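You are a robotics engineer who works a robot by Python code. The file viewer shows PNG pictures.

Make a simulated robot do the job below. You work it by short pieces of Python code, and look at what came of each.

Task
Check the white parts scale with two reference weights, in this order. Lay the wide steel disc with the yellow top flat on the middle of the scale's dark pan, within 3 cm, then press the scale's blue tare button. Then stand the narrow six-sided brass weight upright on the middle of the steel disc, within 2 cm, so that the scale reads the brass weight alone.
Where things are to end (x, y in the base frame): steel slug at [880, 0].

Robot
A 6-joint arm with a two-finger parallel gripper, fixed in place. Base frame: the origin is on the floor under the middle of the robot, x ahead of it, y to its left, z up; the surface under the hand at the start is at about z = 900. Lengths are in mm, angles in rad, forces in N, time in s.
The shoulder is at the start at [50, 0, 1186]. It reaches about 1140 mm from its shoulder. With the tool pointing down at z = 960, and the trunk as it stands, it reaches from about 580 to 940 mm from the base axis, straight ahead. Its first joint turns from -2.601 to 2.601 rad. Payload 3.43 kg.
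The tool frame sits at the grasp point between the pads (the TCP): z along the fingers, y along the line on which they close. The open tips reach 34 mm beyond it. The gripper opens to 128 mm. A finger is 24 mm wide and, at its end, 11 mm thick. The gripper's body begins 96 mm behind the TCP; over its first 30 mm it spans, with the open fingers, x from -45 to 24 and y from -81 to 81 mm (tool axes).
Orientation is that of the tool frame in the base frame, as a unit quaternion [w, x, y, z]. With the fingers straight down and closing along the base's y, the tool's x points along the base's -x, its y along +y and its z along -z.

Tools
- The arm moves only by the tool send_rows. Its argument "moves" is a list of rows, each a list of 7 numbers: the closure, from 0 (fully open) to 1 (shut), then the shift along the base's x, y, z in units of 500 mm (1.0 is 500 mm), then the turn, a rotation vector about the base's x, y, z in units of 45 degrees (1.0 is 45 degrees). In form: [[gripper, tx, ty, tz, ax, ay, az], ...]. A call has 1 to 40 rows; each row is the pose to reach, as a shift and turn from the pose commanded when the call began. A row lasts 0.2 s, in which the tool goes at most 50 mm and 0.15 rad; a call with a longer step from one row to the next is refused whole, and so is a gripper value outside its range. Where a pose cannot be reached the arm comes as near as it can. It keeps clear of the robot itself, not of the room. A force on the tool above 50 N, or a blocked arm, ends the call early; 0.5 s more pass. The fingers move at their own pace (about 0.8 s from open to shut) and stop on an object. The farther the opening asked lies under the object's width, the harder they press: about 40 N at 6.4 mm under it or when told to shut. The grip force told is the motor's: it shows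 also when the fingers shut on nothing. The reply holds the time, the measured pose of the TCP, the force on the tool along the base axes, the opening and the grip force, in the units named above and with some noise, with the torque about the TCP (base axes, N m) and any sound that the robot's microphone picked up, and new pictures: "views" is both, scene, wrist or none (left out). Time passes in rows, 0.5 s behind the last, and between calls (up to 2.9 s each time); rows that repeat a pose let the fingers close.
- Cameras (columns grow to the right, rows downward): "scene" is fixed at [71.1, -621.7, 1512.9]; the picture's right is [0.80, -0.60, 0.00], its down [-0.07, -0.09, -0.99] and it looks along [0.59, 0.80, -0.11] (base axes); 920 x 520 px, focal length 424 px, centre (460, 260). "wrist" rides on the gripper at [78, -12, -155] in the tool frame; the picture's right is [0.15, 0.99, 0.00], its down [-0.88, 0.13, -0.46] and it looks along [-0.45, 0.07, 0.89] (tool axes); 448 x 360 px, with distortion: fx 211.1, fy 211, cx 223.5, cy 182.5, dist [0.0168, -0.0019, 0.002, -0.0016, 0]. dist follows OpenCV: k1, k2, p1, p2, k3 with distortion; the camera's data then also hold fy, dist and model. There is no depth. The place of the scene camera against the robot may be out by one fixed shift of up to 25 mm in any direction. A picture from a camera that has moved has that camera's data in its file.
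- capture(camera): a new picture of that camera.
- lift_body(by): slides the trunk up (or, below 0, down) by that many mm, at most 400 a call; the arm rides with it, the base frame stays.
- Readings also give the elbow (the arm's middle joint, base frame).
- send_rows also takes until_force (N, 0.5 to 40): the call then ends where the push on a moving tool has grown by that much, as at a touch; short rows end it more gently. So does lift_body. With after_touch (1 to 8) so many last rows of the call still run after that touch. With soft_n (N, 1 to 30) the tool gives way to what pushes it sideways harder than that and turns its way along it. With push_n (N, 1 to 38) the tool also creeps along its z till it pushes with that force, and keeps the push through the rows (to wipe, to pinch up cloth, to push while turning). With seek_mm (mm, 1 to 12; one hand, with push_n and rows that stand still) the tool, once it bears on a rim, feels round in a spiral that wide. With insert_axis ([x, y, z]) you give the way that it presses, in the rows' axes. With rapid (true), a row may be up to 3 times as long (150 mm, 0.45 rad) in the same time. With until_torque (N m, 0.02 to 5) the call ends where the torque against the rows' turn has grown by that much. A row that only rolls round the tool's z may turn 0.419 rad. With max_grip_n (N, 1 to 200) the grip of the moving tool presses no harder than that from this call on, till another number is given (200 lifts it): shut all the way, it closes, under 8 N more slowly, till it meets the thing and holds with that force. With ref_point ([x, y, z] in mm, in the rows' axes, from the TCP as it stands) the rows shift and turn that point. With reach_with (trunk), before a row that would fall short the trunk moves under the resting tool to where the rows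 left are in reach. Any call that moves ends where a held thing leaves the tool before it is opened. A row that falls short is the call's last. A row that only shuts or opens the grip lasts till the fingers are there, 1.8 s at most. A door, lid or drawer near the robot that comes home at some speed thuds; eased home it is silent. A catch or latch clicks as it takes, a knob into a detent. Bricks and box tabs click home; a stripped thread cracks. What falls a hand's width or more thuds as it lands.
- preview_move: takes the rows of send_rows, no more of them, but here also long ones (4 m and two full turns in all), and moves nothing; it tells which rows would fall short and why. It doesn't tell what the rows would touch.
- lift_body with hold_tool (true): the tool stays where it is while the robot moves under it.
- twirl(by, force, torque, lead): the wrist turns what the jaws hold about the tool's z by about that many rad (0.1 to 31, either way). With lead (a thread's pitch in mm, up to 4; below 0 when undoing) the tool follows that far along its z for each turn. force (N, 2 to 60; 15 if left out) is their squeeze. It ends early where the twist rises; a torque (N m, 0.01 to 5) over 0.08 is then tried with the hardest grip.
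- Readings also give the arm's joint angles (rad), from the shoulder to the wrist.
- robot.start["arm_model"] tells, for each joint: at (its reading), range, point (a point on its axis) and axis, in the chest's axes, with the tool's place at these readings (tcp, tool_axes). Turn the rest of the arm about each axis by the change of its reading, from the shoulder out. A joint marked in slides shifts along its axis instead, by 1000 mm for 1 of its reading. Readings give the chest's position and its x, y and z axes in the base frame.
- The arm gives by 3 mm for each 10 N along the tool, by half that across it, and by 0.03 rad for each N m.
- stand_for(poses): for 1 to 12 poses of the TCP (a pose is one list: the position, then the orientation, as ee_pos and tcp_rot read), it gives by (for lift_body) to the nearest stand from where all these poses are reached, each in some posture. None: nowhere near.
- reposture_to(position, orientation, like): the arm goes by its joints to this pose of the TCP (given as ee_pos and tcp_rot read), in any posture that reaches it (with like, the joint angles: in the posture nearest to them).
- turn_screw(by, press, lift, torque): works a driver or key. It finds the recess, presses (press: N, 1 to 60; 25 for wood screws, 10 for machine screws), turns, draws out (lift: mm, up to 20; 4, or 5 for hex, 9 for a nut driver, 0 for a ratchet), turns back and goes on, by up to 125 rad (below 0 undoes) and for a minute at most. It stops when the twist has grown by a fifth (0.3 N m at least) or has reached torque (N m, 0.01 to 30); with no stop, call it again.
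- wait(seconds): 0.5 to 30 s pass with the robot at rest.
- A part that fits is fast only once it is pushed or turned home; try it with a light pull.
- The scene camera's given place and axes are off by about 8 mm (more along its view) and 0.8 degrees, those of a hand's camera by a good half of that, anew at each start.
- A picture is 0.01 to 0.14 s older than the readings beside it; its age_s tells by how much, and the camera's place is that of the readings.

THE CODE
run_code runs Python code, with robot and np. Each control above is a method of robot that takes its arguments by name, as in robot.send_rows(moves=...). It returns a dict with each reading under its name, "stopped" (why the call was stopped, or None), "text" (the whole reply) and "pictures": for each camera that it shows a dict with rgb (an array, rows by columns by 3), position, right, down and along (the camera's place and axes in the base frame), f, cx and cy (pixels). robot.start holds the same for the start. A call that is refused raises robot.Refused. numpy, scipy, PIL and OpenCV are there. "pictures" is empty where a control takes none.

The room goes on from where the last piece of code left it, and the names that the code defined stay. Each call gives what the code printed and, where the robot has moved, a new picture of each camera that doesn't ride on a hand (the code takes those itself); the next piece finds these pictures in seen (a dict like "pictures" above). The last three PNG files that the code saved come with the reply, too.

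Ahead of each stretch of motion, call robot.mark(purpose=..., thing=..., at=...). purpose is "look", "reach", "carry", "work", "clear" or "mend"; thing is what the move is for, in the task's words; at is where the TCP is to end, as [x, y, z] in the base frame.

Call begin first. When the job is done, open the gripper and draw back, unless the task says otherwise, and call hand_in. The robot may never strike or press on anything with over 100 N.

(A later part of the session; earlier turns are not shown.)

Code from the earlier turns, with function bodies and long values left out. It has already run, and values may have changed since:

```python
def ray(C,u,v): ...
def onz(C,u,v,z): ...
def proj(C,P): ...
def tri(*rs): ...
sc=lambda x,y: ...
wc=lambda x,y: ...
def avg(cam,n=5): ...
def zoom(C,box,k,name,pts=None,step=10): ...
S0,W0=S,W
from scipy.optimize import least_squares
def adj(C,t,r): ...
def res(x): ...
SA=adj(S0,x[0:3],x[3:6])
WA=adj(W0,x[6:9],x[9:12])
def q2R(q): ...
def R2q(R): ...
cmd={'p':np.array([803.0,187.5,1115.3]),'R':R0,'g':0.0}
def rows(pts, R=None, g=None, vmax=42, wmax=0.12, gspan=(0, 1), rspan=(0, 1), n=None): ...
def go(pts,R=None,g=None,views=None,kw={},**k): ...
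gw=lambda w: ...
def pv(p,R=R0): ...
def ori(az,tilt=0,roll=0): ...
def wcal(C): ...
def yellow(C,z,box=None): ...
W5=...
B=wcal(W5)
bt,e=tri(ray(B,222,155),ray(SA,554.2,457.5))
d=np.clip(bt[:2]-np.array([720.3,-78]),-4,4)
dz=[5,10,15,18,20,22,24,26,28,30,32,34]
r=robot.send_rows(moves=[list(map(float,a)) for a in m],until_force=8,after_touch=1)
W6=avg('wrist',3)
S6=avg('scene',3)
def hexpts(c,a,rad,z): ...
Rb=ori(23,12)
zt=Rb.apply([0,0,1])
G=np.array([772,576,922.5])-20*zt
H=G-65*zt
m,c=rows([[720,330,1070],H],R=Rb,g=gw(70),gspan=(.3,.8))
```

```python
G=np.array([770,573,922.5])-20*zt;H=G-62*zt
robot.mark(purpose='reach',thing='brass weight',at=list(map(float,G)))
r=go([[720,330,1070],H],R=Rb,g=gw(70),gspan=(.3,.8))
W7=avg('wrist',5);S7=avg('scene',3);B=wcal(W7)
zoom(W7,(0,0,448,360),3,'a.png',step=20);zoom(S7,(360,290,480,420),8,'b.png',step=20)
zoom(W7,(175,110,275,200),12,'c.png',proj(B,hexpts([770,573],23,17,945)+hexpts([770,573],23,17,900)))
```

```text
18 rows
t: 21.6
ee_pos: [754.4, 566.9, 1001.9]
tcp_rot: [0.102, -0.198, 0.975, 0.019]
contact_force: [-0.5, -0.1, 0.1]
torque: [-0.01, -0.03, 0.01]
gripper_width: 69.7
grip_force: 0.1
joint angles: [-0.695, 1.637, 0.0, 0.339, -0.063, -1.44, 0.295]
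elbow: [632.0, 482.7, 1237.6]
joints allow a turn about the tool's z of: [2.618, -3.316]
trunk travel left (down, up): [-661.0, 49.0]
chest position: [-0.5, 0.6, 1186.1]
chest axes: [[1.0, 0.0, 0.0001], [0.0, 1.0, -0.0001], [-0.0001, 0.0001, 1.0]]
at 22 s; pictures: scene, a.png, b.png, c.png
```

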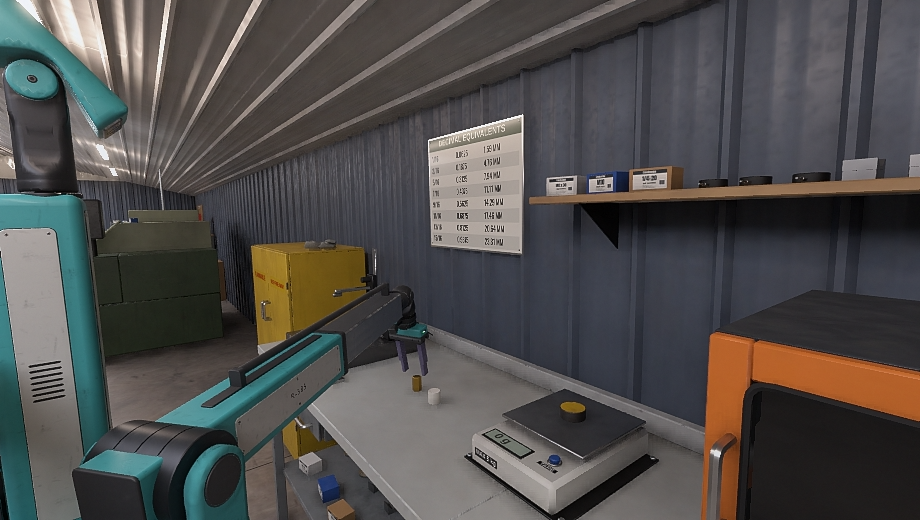

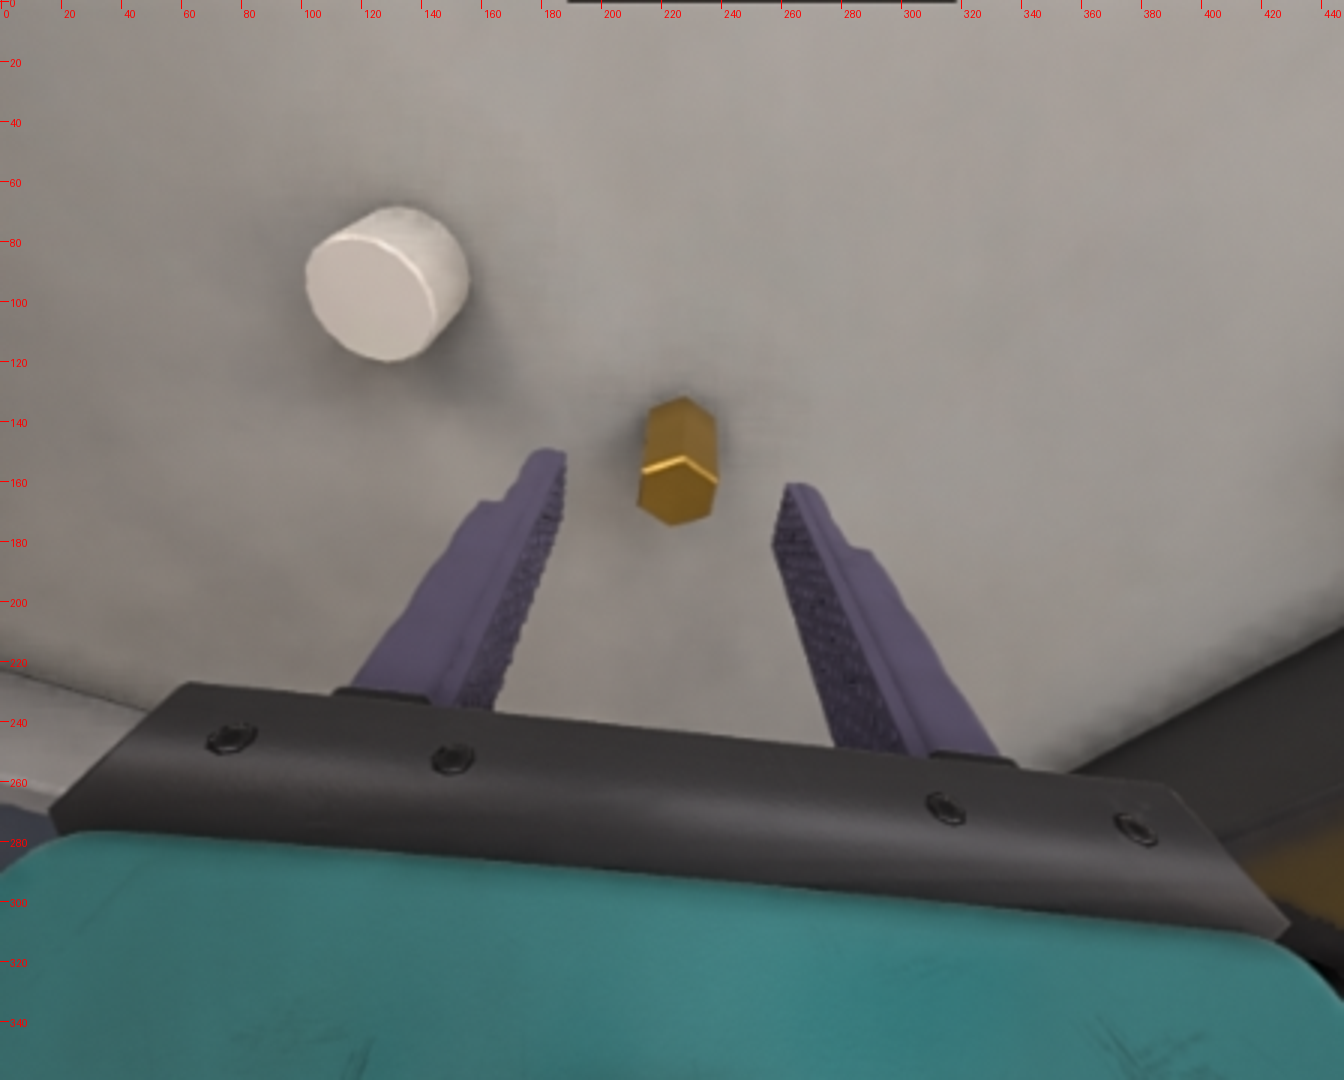

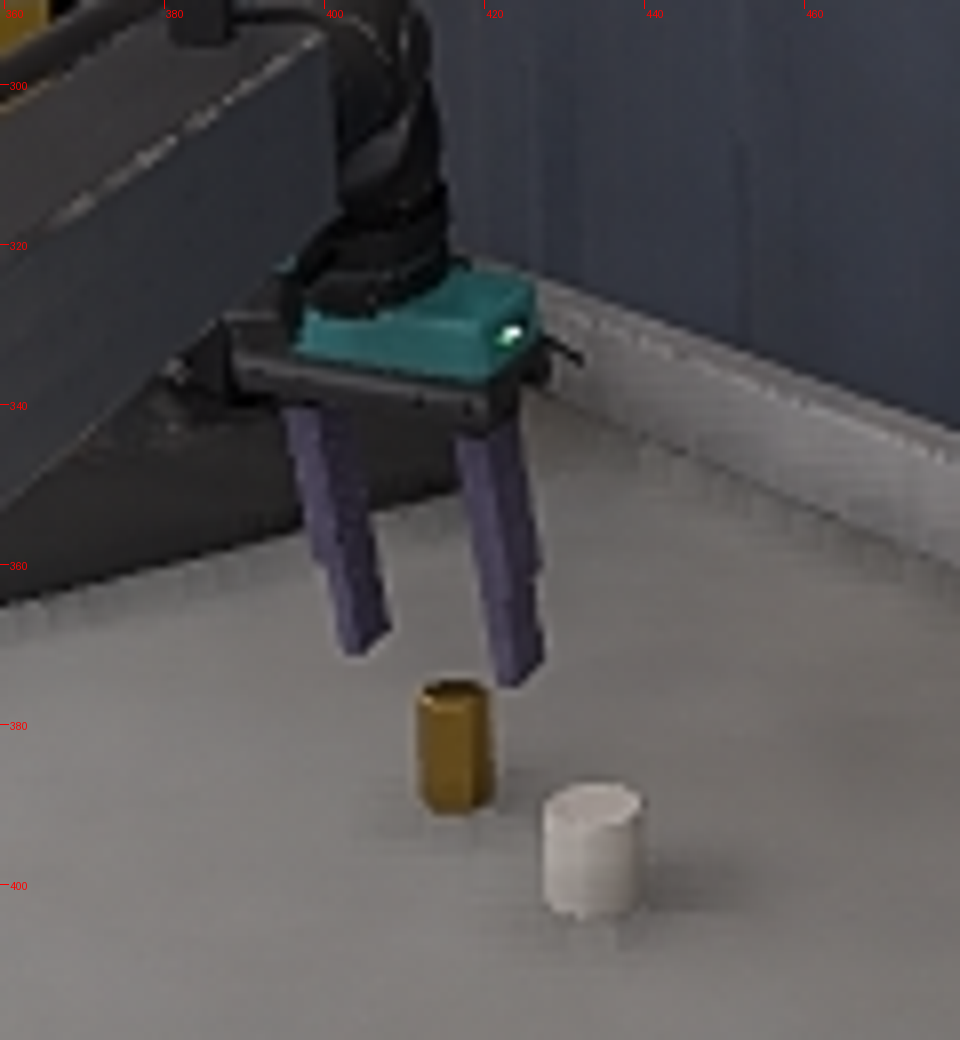

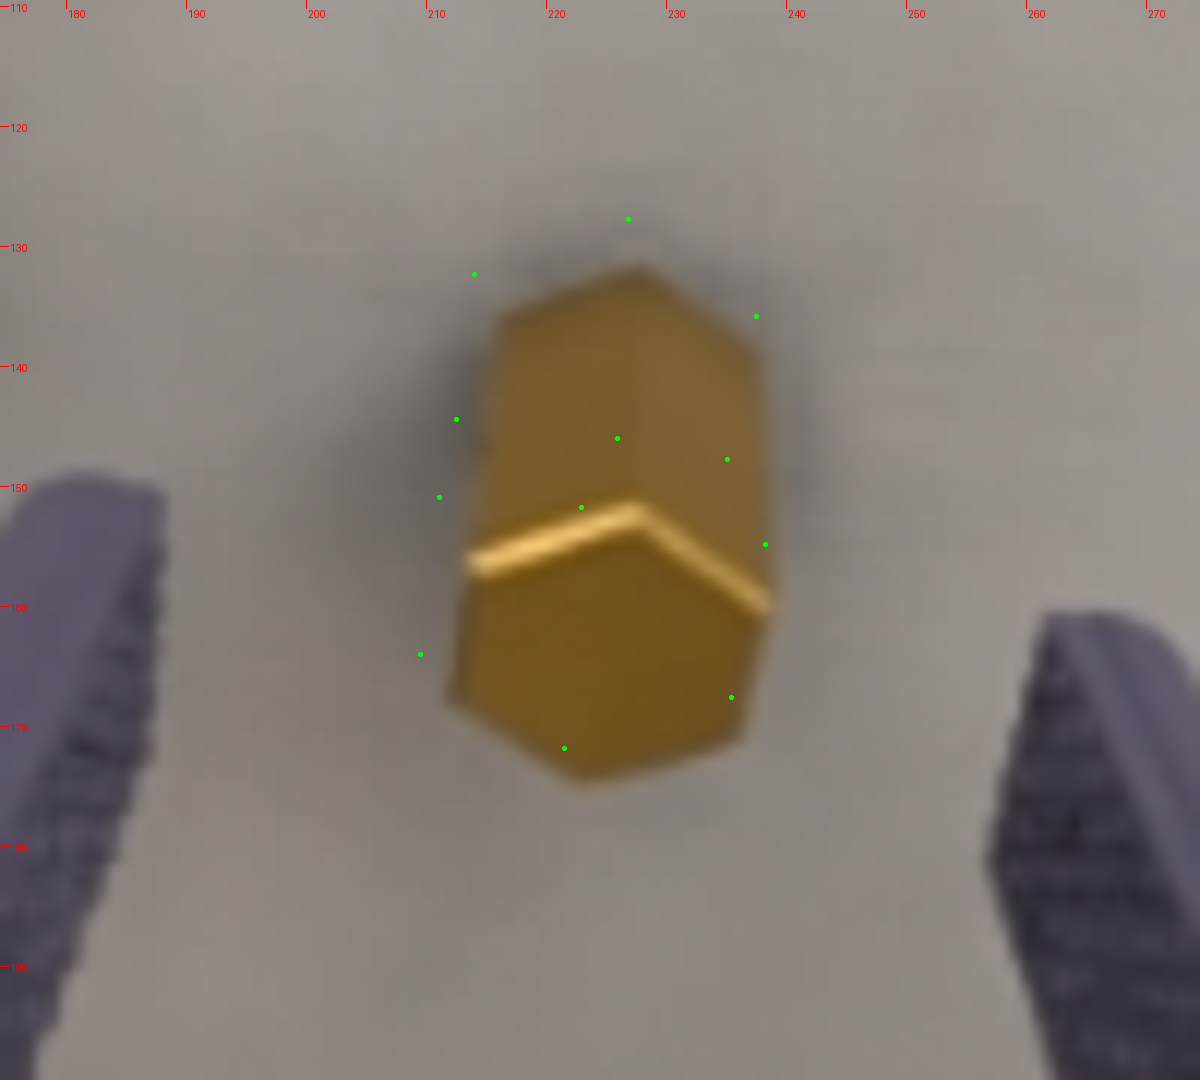

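```python
zc=lambda x,y:(175+x/12-.5,110+y/12-.5)
top=[(583,790),(742,741),(775,603),(637,505),(467,558),(446,702)];bot={2:(763,350),3:(642,262),4:(497,318)}
def rs(x):
    a=proj(B,hexpts(x[:2],x[2],x[3],x[4]));b=proj(B,hexpts(x[:2],x[2],x[3],900))
    return np.r_[(a-[zc(*t) for t in top]).ravel(),np.ravel([b[i]-zc(*t) for i,t in bot.items()])]
o=least_squares(rs,[772,575,23,16,945]);hx=o.x;print(hx,o.fun.round(1))
assert np.linalg.norm(hx[:2]-[773,576])<6 and abs(hx[2]-23)<6
Rb=ori(hx[2],12);zt=Rb.apply([0,0,1]);G=np.r_[hx[:2],923.5]-20*zt;print(G,pv(G,Rb))
robot.mark(purpose='reach',thing='brass weight',at=list(map(float,G)))
m,c=rows([G-30*zt,G],R=Rb,g=gw(52),vmax=22)
m.append([1.0]+m[-1][1:]);c['g']=1.0
r=robot.send_rows(moves=m);cmd.update(c);print(r['text']);rg=r
W8=avg('wrist',3);S8=avg('scene',3);B8=wcal(W8)
zoom(W8,(165,120,285,220),10,'c.png',proj(B8,hexpts(hx[:2],hx[2],hx[3],hx[4])+hexpts(hx[:2],hx[2],hx[3],900)));zoom(S8,(360,290,480,420),8,'b.png',step=20)
print('disc',yellow(dict(SA,rgb=np.where((np.arange(920)>520)[None,:,None]&(np.arange(920)<620)[None,:,None]&(np.arange(520)>380)[:,None,None],S8['rgb'],0).astype(np.uint8)),1019))
```

```text
[772.345 576.46   23.175  16.037 947.861] [ 0.   0.1 -0.   0.2 -0.1 -0.2 -0.2 -0.2 -0.  -0.   0.2  0.1 -0.   0.2  0.1  0.1  0.2 -0.3]
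[768.523 574.824 943.063] every row is in reach
t: 23.5
ee_pos: [768.0, 574.6, 943.3]
tcp_rot: [0.102, -0.198, 0.975, 0.02]
contact_force: [0.4, 0.3, 0.0]
torque: [0.01, 0.01, -0.02]
gripper_width: 27.5
grip_force: 39.7
joint angles: [-0.691, 1.567, 0.0, 0.351, -0.063, -1.368, 0.295]
elbow: [643.2, 491.1, 1182.4]
joints allow a turn about the tool's z of: [2.618, -3.316]
trunk travel left (down, up): [-661.0, 49.0]
chest position: [-0.5, 0.6, 1186.1]
chest axes: [[1.0, 0.0, 0.0001], [0.0, 1.0, 0.0], [-0.0001, 0.0, 1.0]]
disc [883.935   5.294  26.89 ]
at 24 s; pictures: scene, c.png, b.png
```

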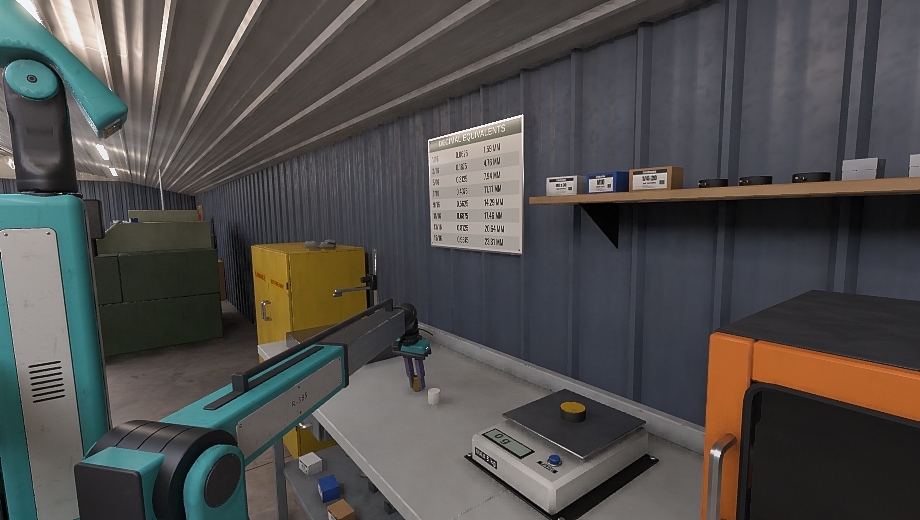

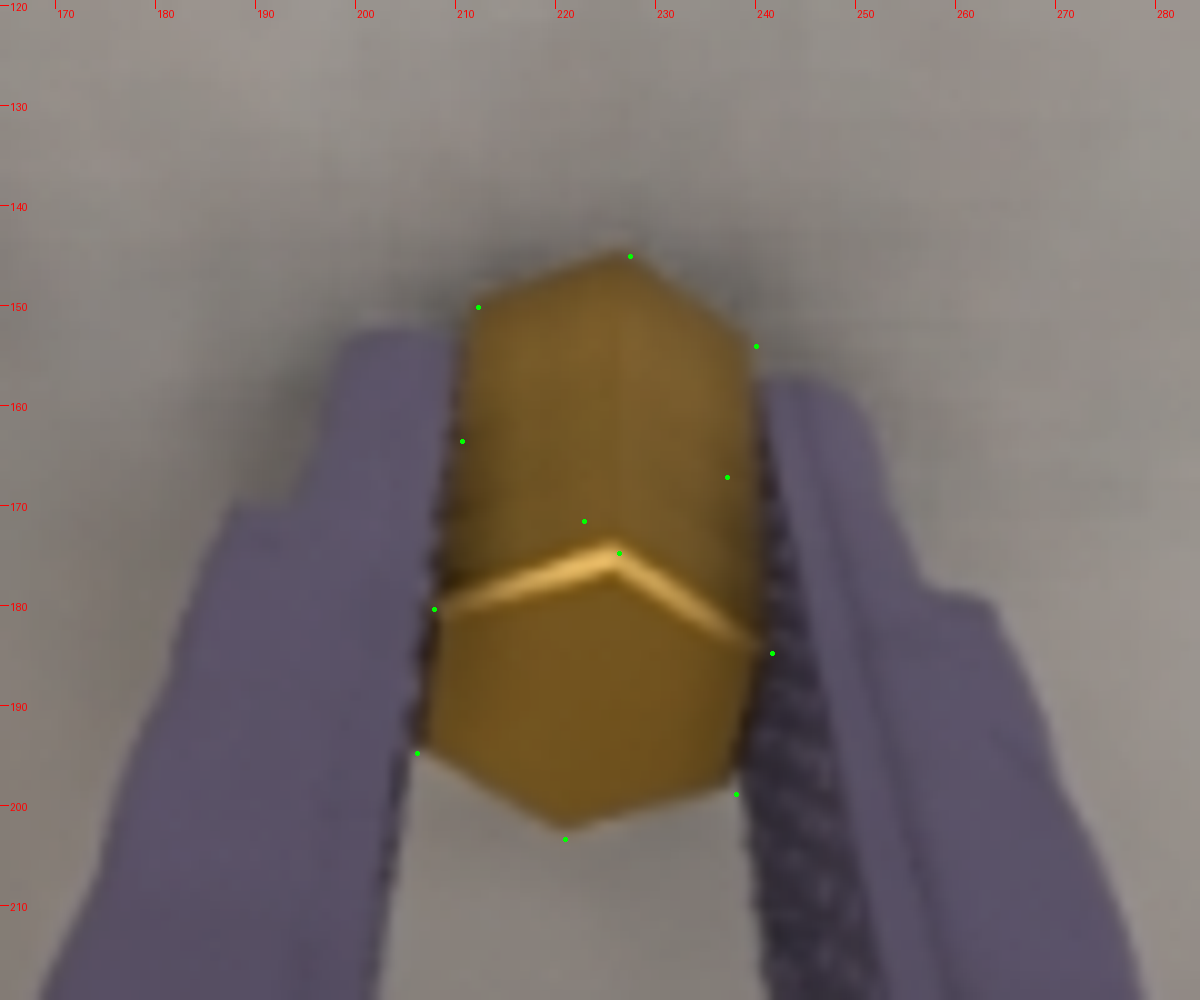

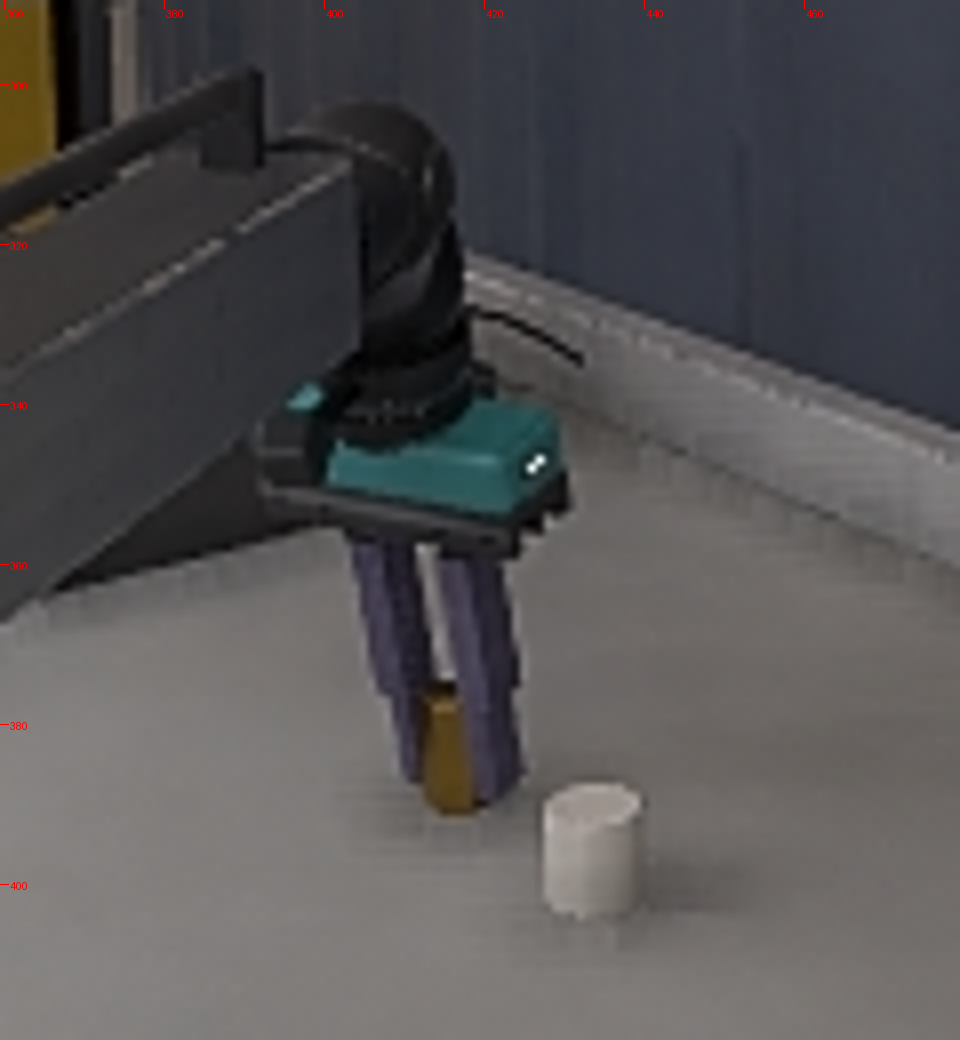

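```python
off=q2R(rg['tcp_rot']).inv().apply(np.r_[hx[:2]-[.5,.5],900]-rg['ee_pos'])
Rp=ori(0,12);Pl=np.array([880,1,1019.])-Rp.apply(off);print(off,Pl)
pts=[[768,572,1040],[835,270,1110],Pl+[0,0,55],Pl+[0,0,15]]
m,c=rows(pts,R=Rp)
print((np.array(m)[:,1:4]*500+cmd['p']).round().tolist())
t=robot.preview_move(moves=m)['text'];print(t)
if t.startswith('every'):
    robot.mark(purpose='carry',thing='brass weight',at=list(map(float,Pl)))
    r=go(pts,R=Rp)
    W9=avg('wrist',3);S9=avg('scene',3);B9=wcal(W9)
    bb=np.array(r['ee_pos'])+q2R(r['tcp_rot']).apply(off);print(bb)
    ring=[[880+29.3*np.cos(a),1+29.3*np.sin(a),1019] for a in np.linspace(0,6.28,36)]
    zoom(W9,(165,120,285,220),10,'c.png',proj(B9,ring+hexpts(bb,0,16,bb[2])+hexpts(bb,0,16,bb[2]+47.9)));zoom(S9,(450,340,680,520),6,'b.png',step=20)
```

```text
[ 4.966 -0.187 43.207] [ 875.875    1.187 1062.295]
[[769.0, 574.0, 955.0], [770.0, 567.0, 982.0], [775.0, 544.0, 1016.0], [782.0, 511.0, 1042.0], [790.0, 474.0, 1059.0], [798.0, 435.0, 1072.0], [807.0, 395.0, 1081.0], [816.0, 355.0, 1089.0], [824.0, 314.0, 1096.0], [832.0, 274.0, 1102.0], [839.0, 233.0, 1107.0], [846.0, 192.0, 1111.0], [853.0, 150.0, 1113.0], [859.0, 109.0, 1114.0], [866.0, 68.0, 1112.0], [872.0, 27.0, 1104.0], [875.0, 4.0, 1088.0], [876.0, 1.0, 1077.0]]
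every row is in reach
18 rows
t: 27.6
ee_pos: [874.7, 2.2, 1074.8]
tcp_rot: [0.104, -0.001, 0.995, 0.001]
contact_force: [-0.3, -0.5, -2.7]
torque: [0.02, 0.01, -0.02]
gripper_width: 27.5
grip_force: 40.0
joint angles: [-0.002, 1.738, 0.0, 0.264, 0.002, -1.529, 0.0]
elbow: [723.2, 3.1, 1298.2]
joints allow a turn about the tool's z of: [2.967, -2.967]
trunk travel left (down, up): [-661.0, 49.0]
chest position: [-0.3, 0.5, 1186.1]
chest axes: [[1.0, 0.0, -0.0001], [0.0, 1.0, 0.0], [0.0001, 0.0, 1.0]]
[ 878.776    2.099 1031.5  ]
at 28 s; pictures: scene, c.png, b.png
```

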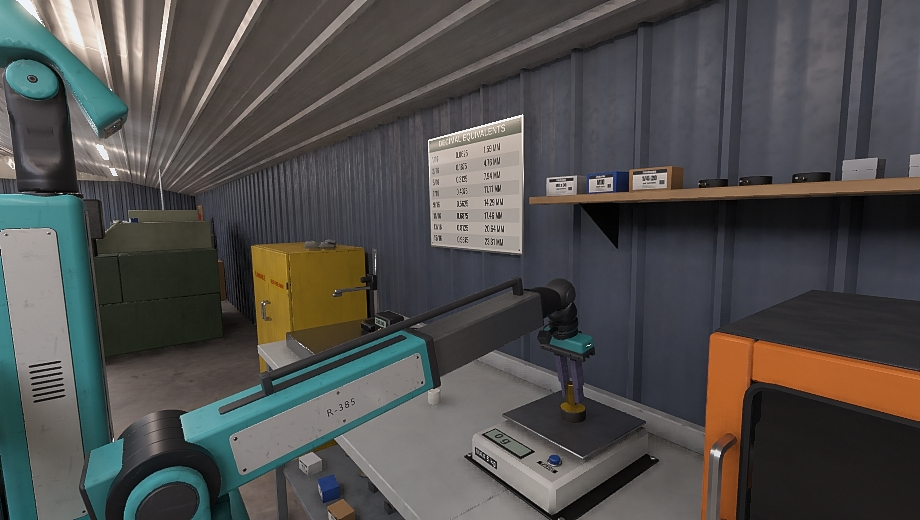

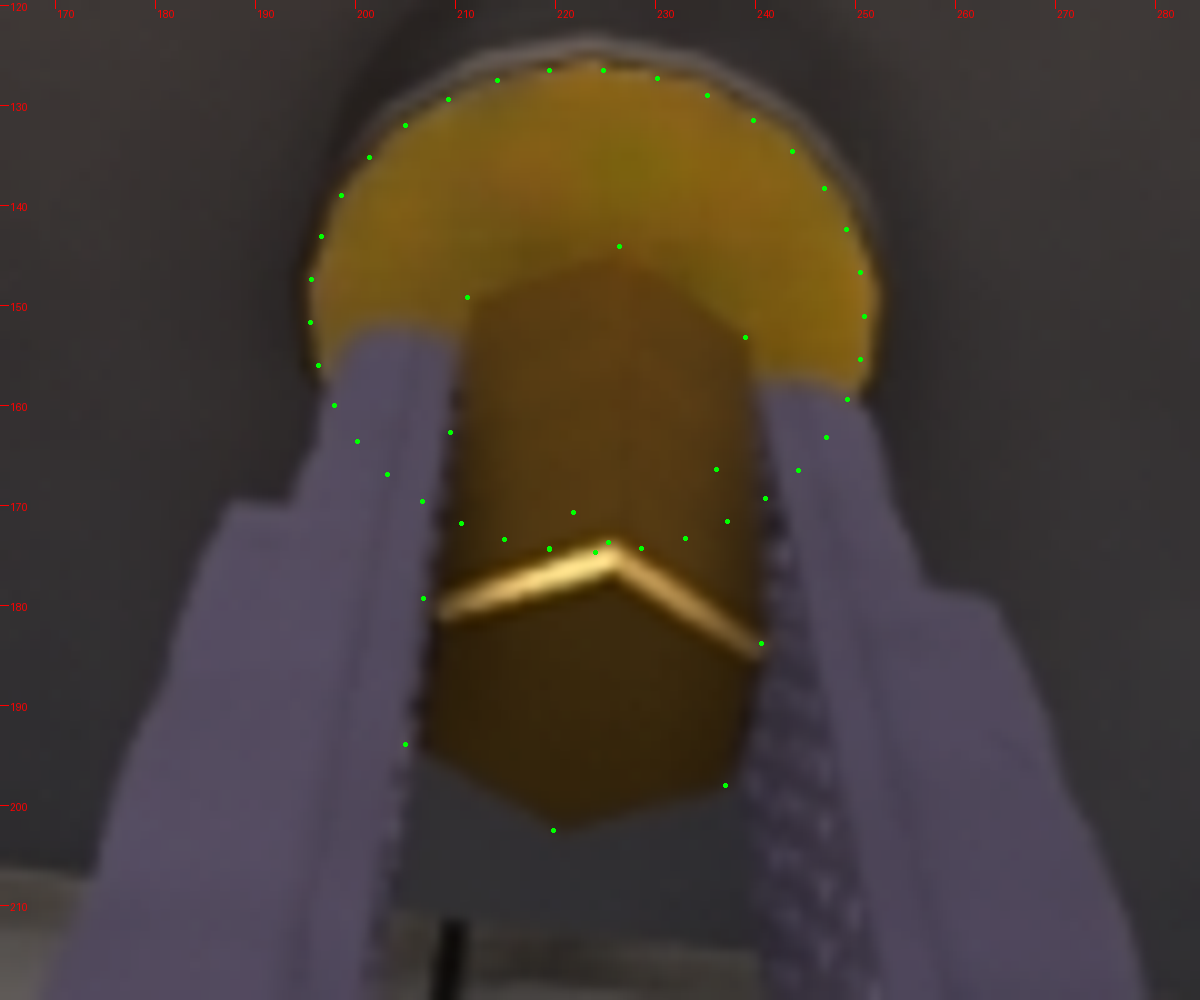

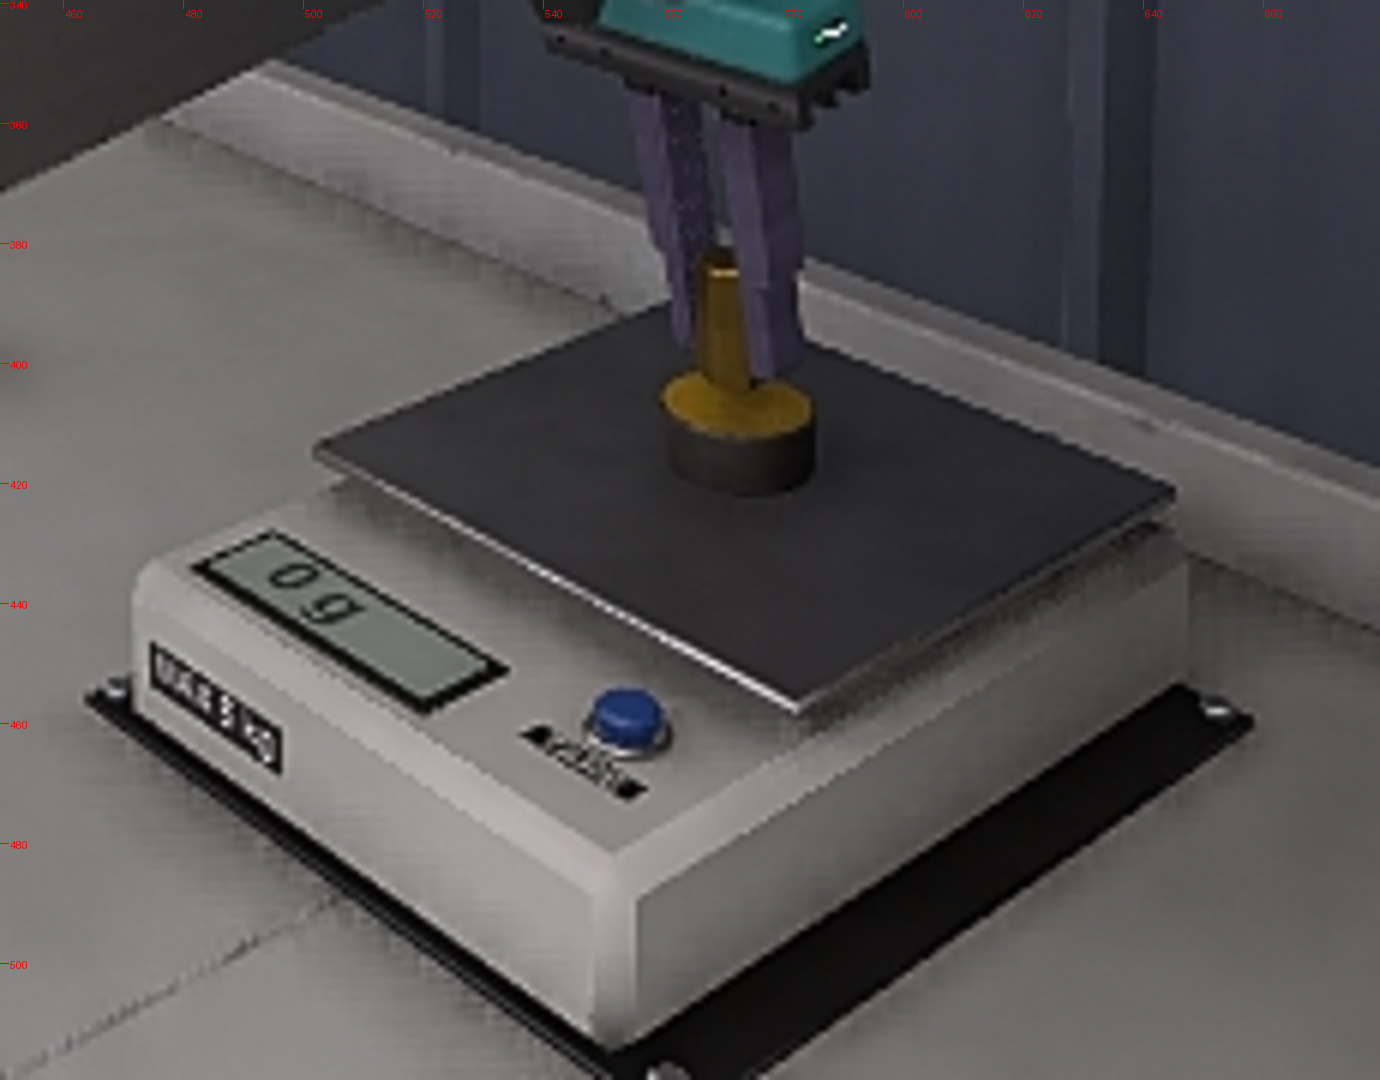

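```python
robot.mark(purpose='carry',thing='brass weight',at=list(map(float,Pl)))
dz=[4,8,10,12,13.5,15,16.5,18,19.5,21]
r=robot.send_rows(moves=[[1.0,0,0,-d/500,0,0,0] for d in dz],until_force=3.5);print(r['text'])
S10=avg('scene',3);zoom(S10,(450,340,680,520),6,'b.png',step=20)
```

```text
t: 29.8
ee_pos: [875.2, 1.8, 1062.4]
tcp_rot: [0.104, -0.001, 0.995, 0.001]
contact_force: [-0.5, -0.6, -1.3]
torque: [-0.01, -0.02, 0.02]
gripper_width: 27.5
grip_force: 39.7
joint angles: [0.0, 1.721, 0.0, 0.264, 0.002, -1.513, -0.002]
elbow: [723.4, 0.1, 1287.6]
joints allow a turn about the tool's z of: [2.967, -2.967]
trunk travel left (down, up): [-661.0, 49.0]
chest position: [-0.4, 0.5, 1186.1]
chest axes: [[1.0, 0.0, 0.0], [0.0, 1.0, 0.0], [0.0, 0.0, 1.0]]
stopped in row 8: the force on the tool changed by as much as was asked; the commanded pose now lies on the row's line, as far along as the tool got
at 30 s; pictures: scene, b.png
```

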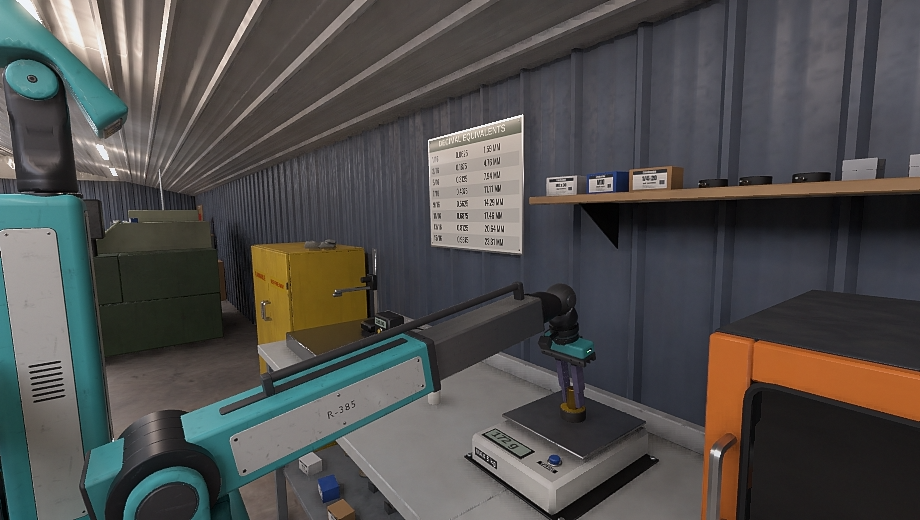

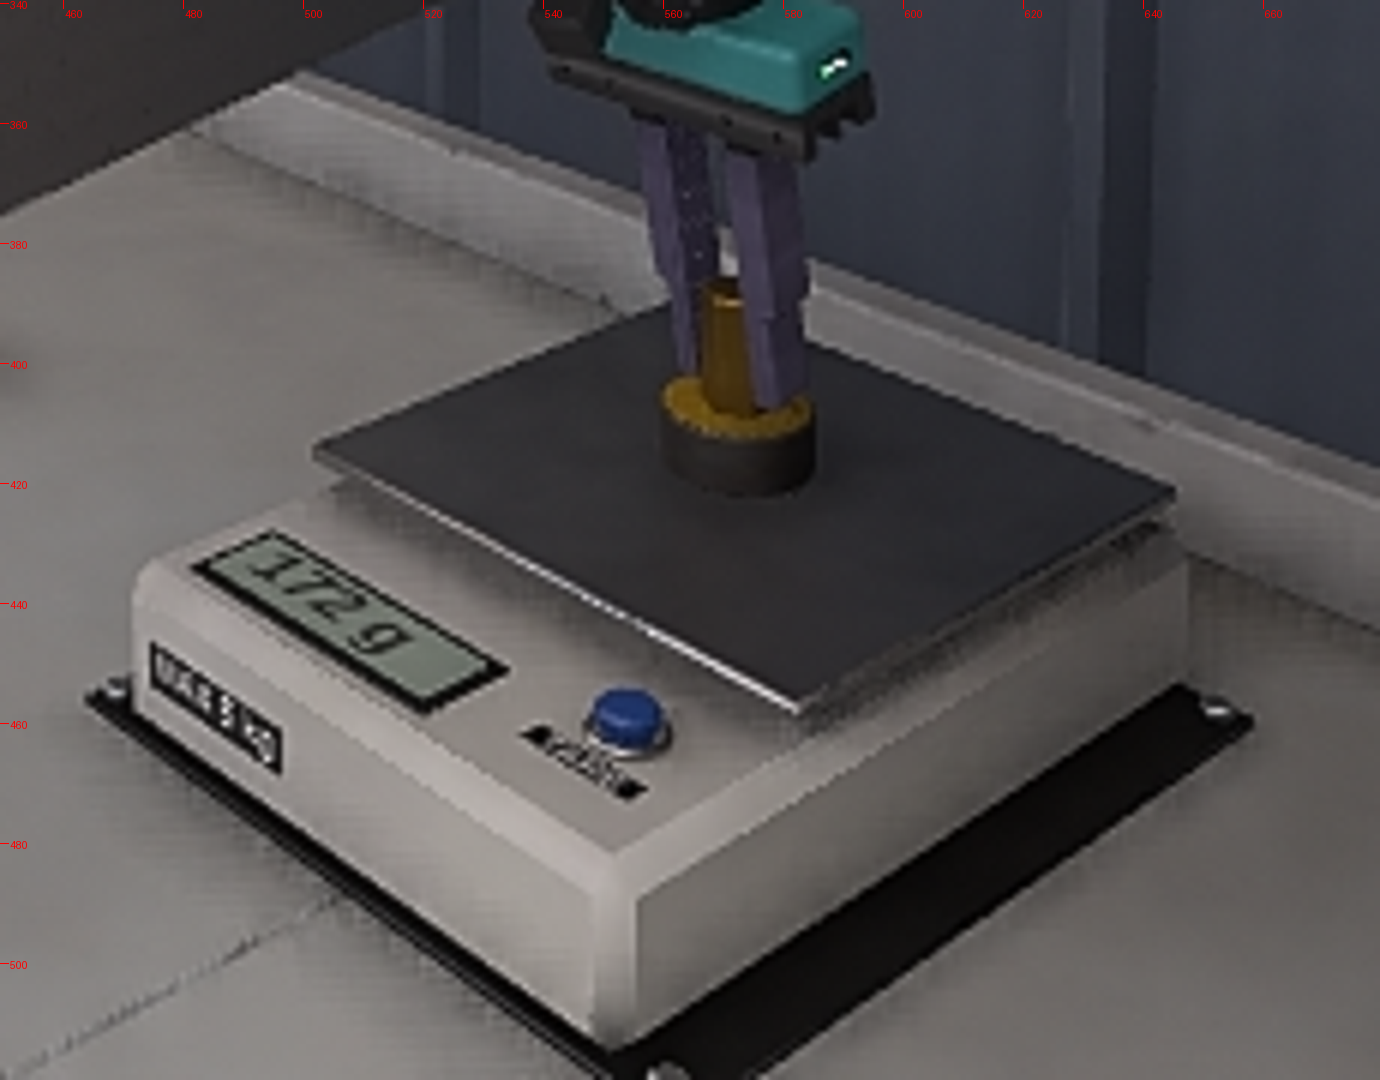

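```python
cmd['p']=np.array([875.9,1.2,1063.5])
pts=[[864,1.2,1125],[800,1.2,1165]]
cmd['g']=gw(64)
m,c=rows(pts,g=0.0,vmax=34,gspan=(0,.8));t=robot.preview_move(moves=m)['text'];print(t)
if t.startswith('every'):
    robot.mark(purpose='clear',thing='brass weight',at=[800,1,1165])
    r=robot.send_rows(moves=[[gw(64),0,0,0,0,0,0]]+m);cmd.update(c);print(r['text'])
    W11=avg('wrist',3);S11=avg('scene',3);B11=wcal(W11)
    zoom(W11,(0,0,448,360),3,'a.png',step=20);zoom(S11,(450,340,680,520),6,'b.png',step=20)
    u,v=proj(B11,[880,1,1035])[0].astype(int)
    zoom(W11,(u-45,v-40,u+45,v+40),10,'c.png',proj(B11,ring+hexpts([880,1],0,16,1019)+hexpts([880,1],0,16,1067)))
```

```text
every row is in reach
t: 32.0
ee_pos: [799.4, -0.1, 1162.5]
tcp_rot: [0.106, -0.001, 0.994, 0.0]
contact_force: [0.0, 0.2, -0.3]
torque: [0.02, -0.01, -0.04]
gripper_width: 127.7
grip_force: 0.1
joint angles: [0.0, 1.873, 0.0, 0.211, 0.002, -1.662, -0.002]
elbow: [651.5, -1.0, 1374.1]
joints allow a turn about the tool's z of: [2.967, -2.967]
trunk travel left (down, up): [-661.0, 49.0]
chest position: [-0.5, 0.5, 1186.1]
chest axes: [[1.0, 0.0, 0.0001], [0.0, 1.0, 0.0], [-0.0001, 0.0, 1.0]]
at 32 s; pictures: scene, a.png, b.png, c.png
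```

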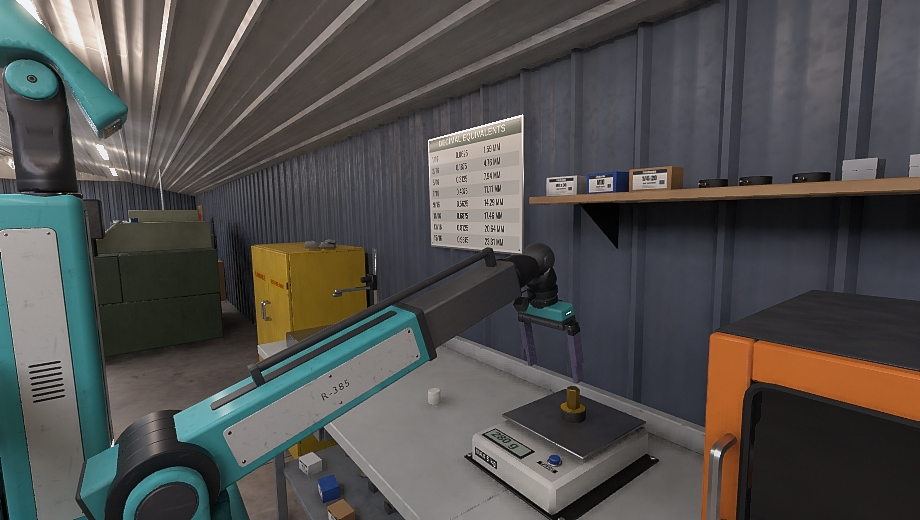

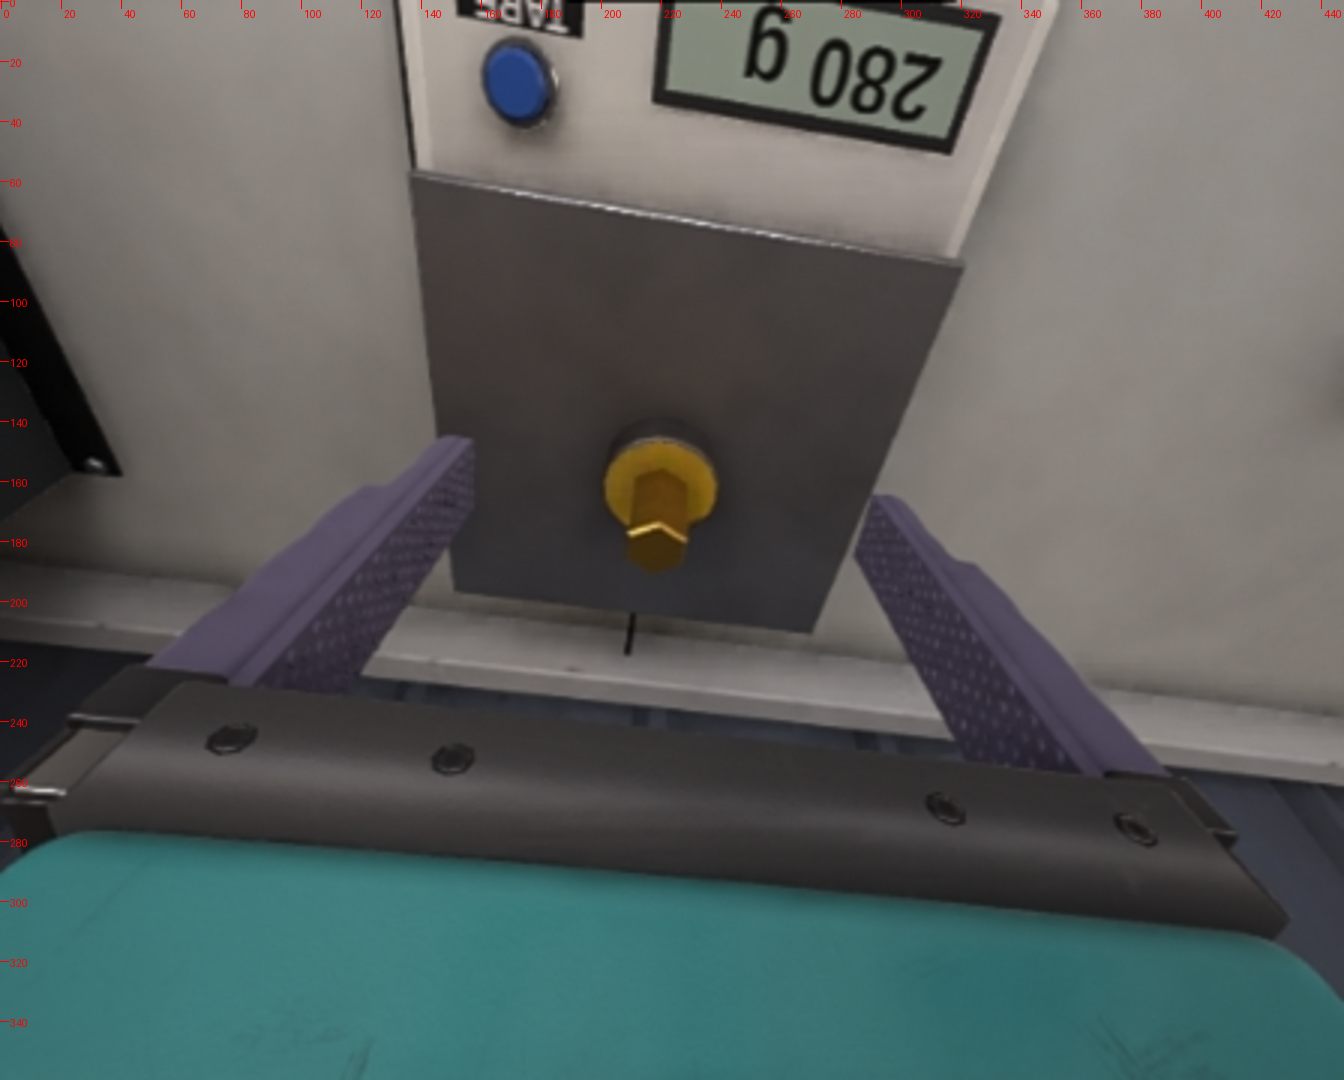

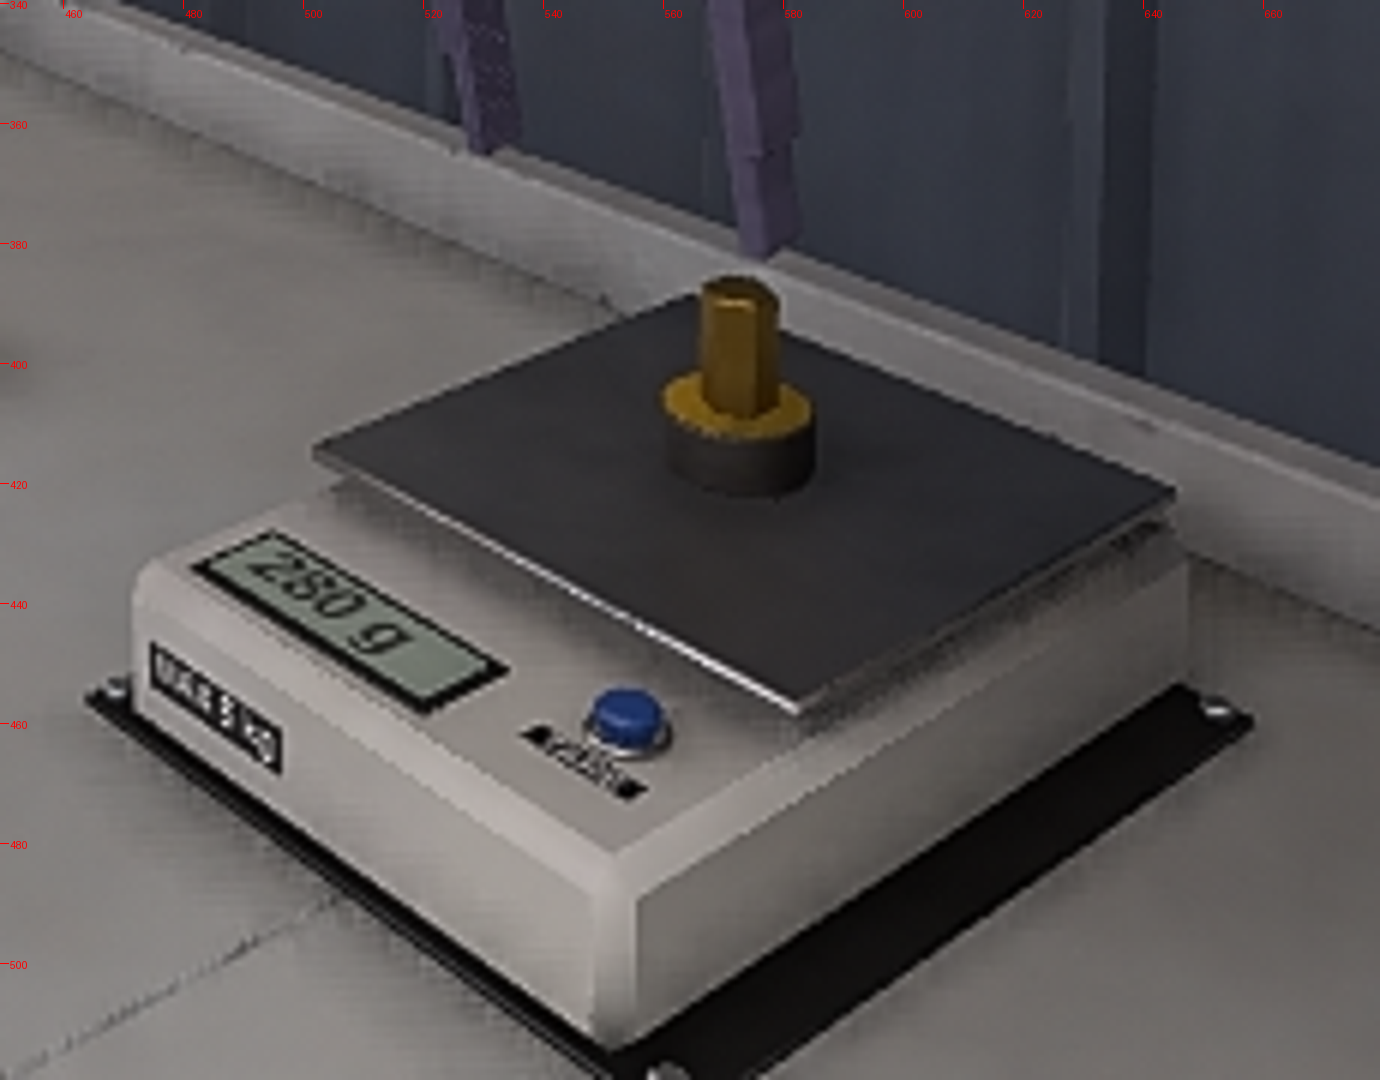

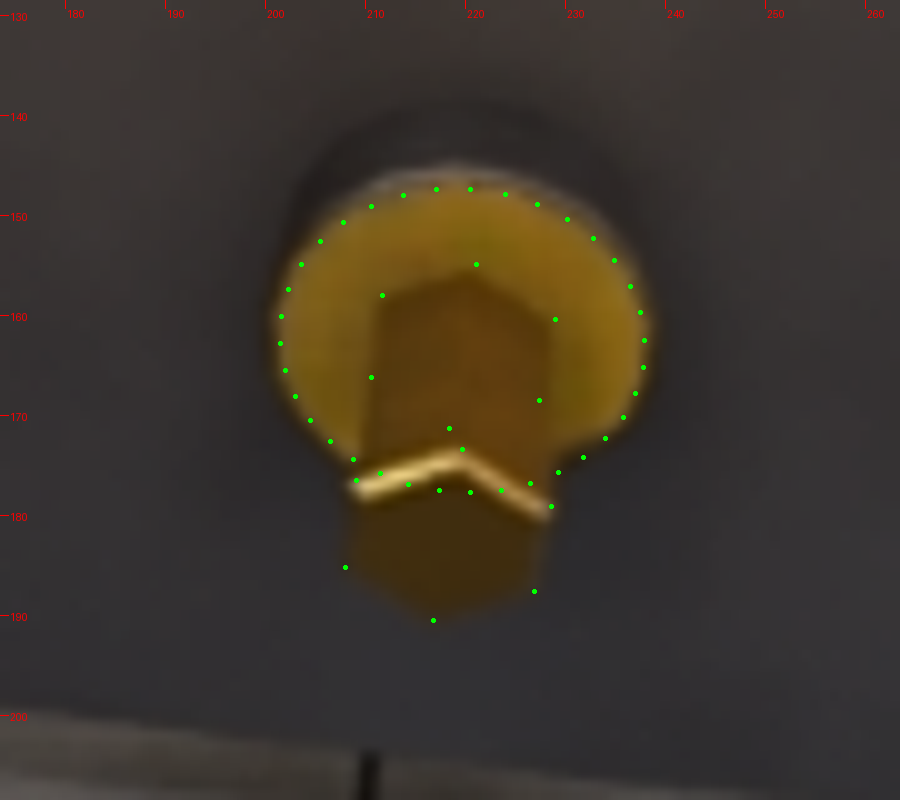

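Request:
hand_in()

```text
Handed in.
```

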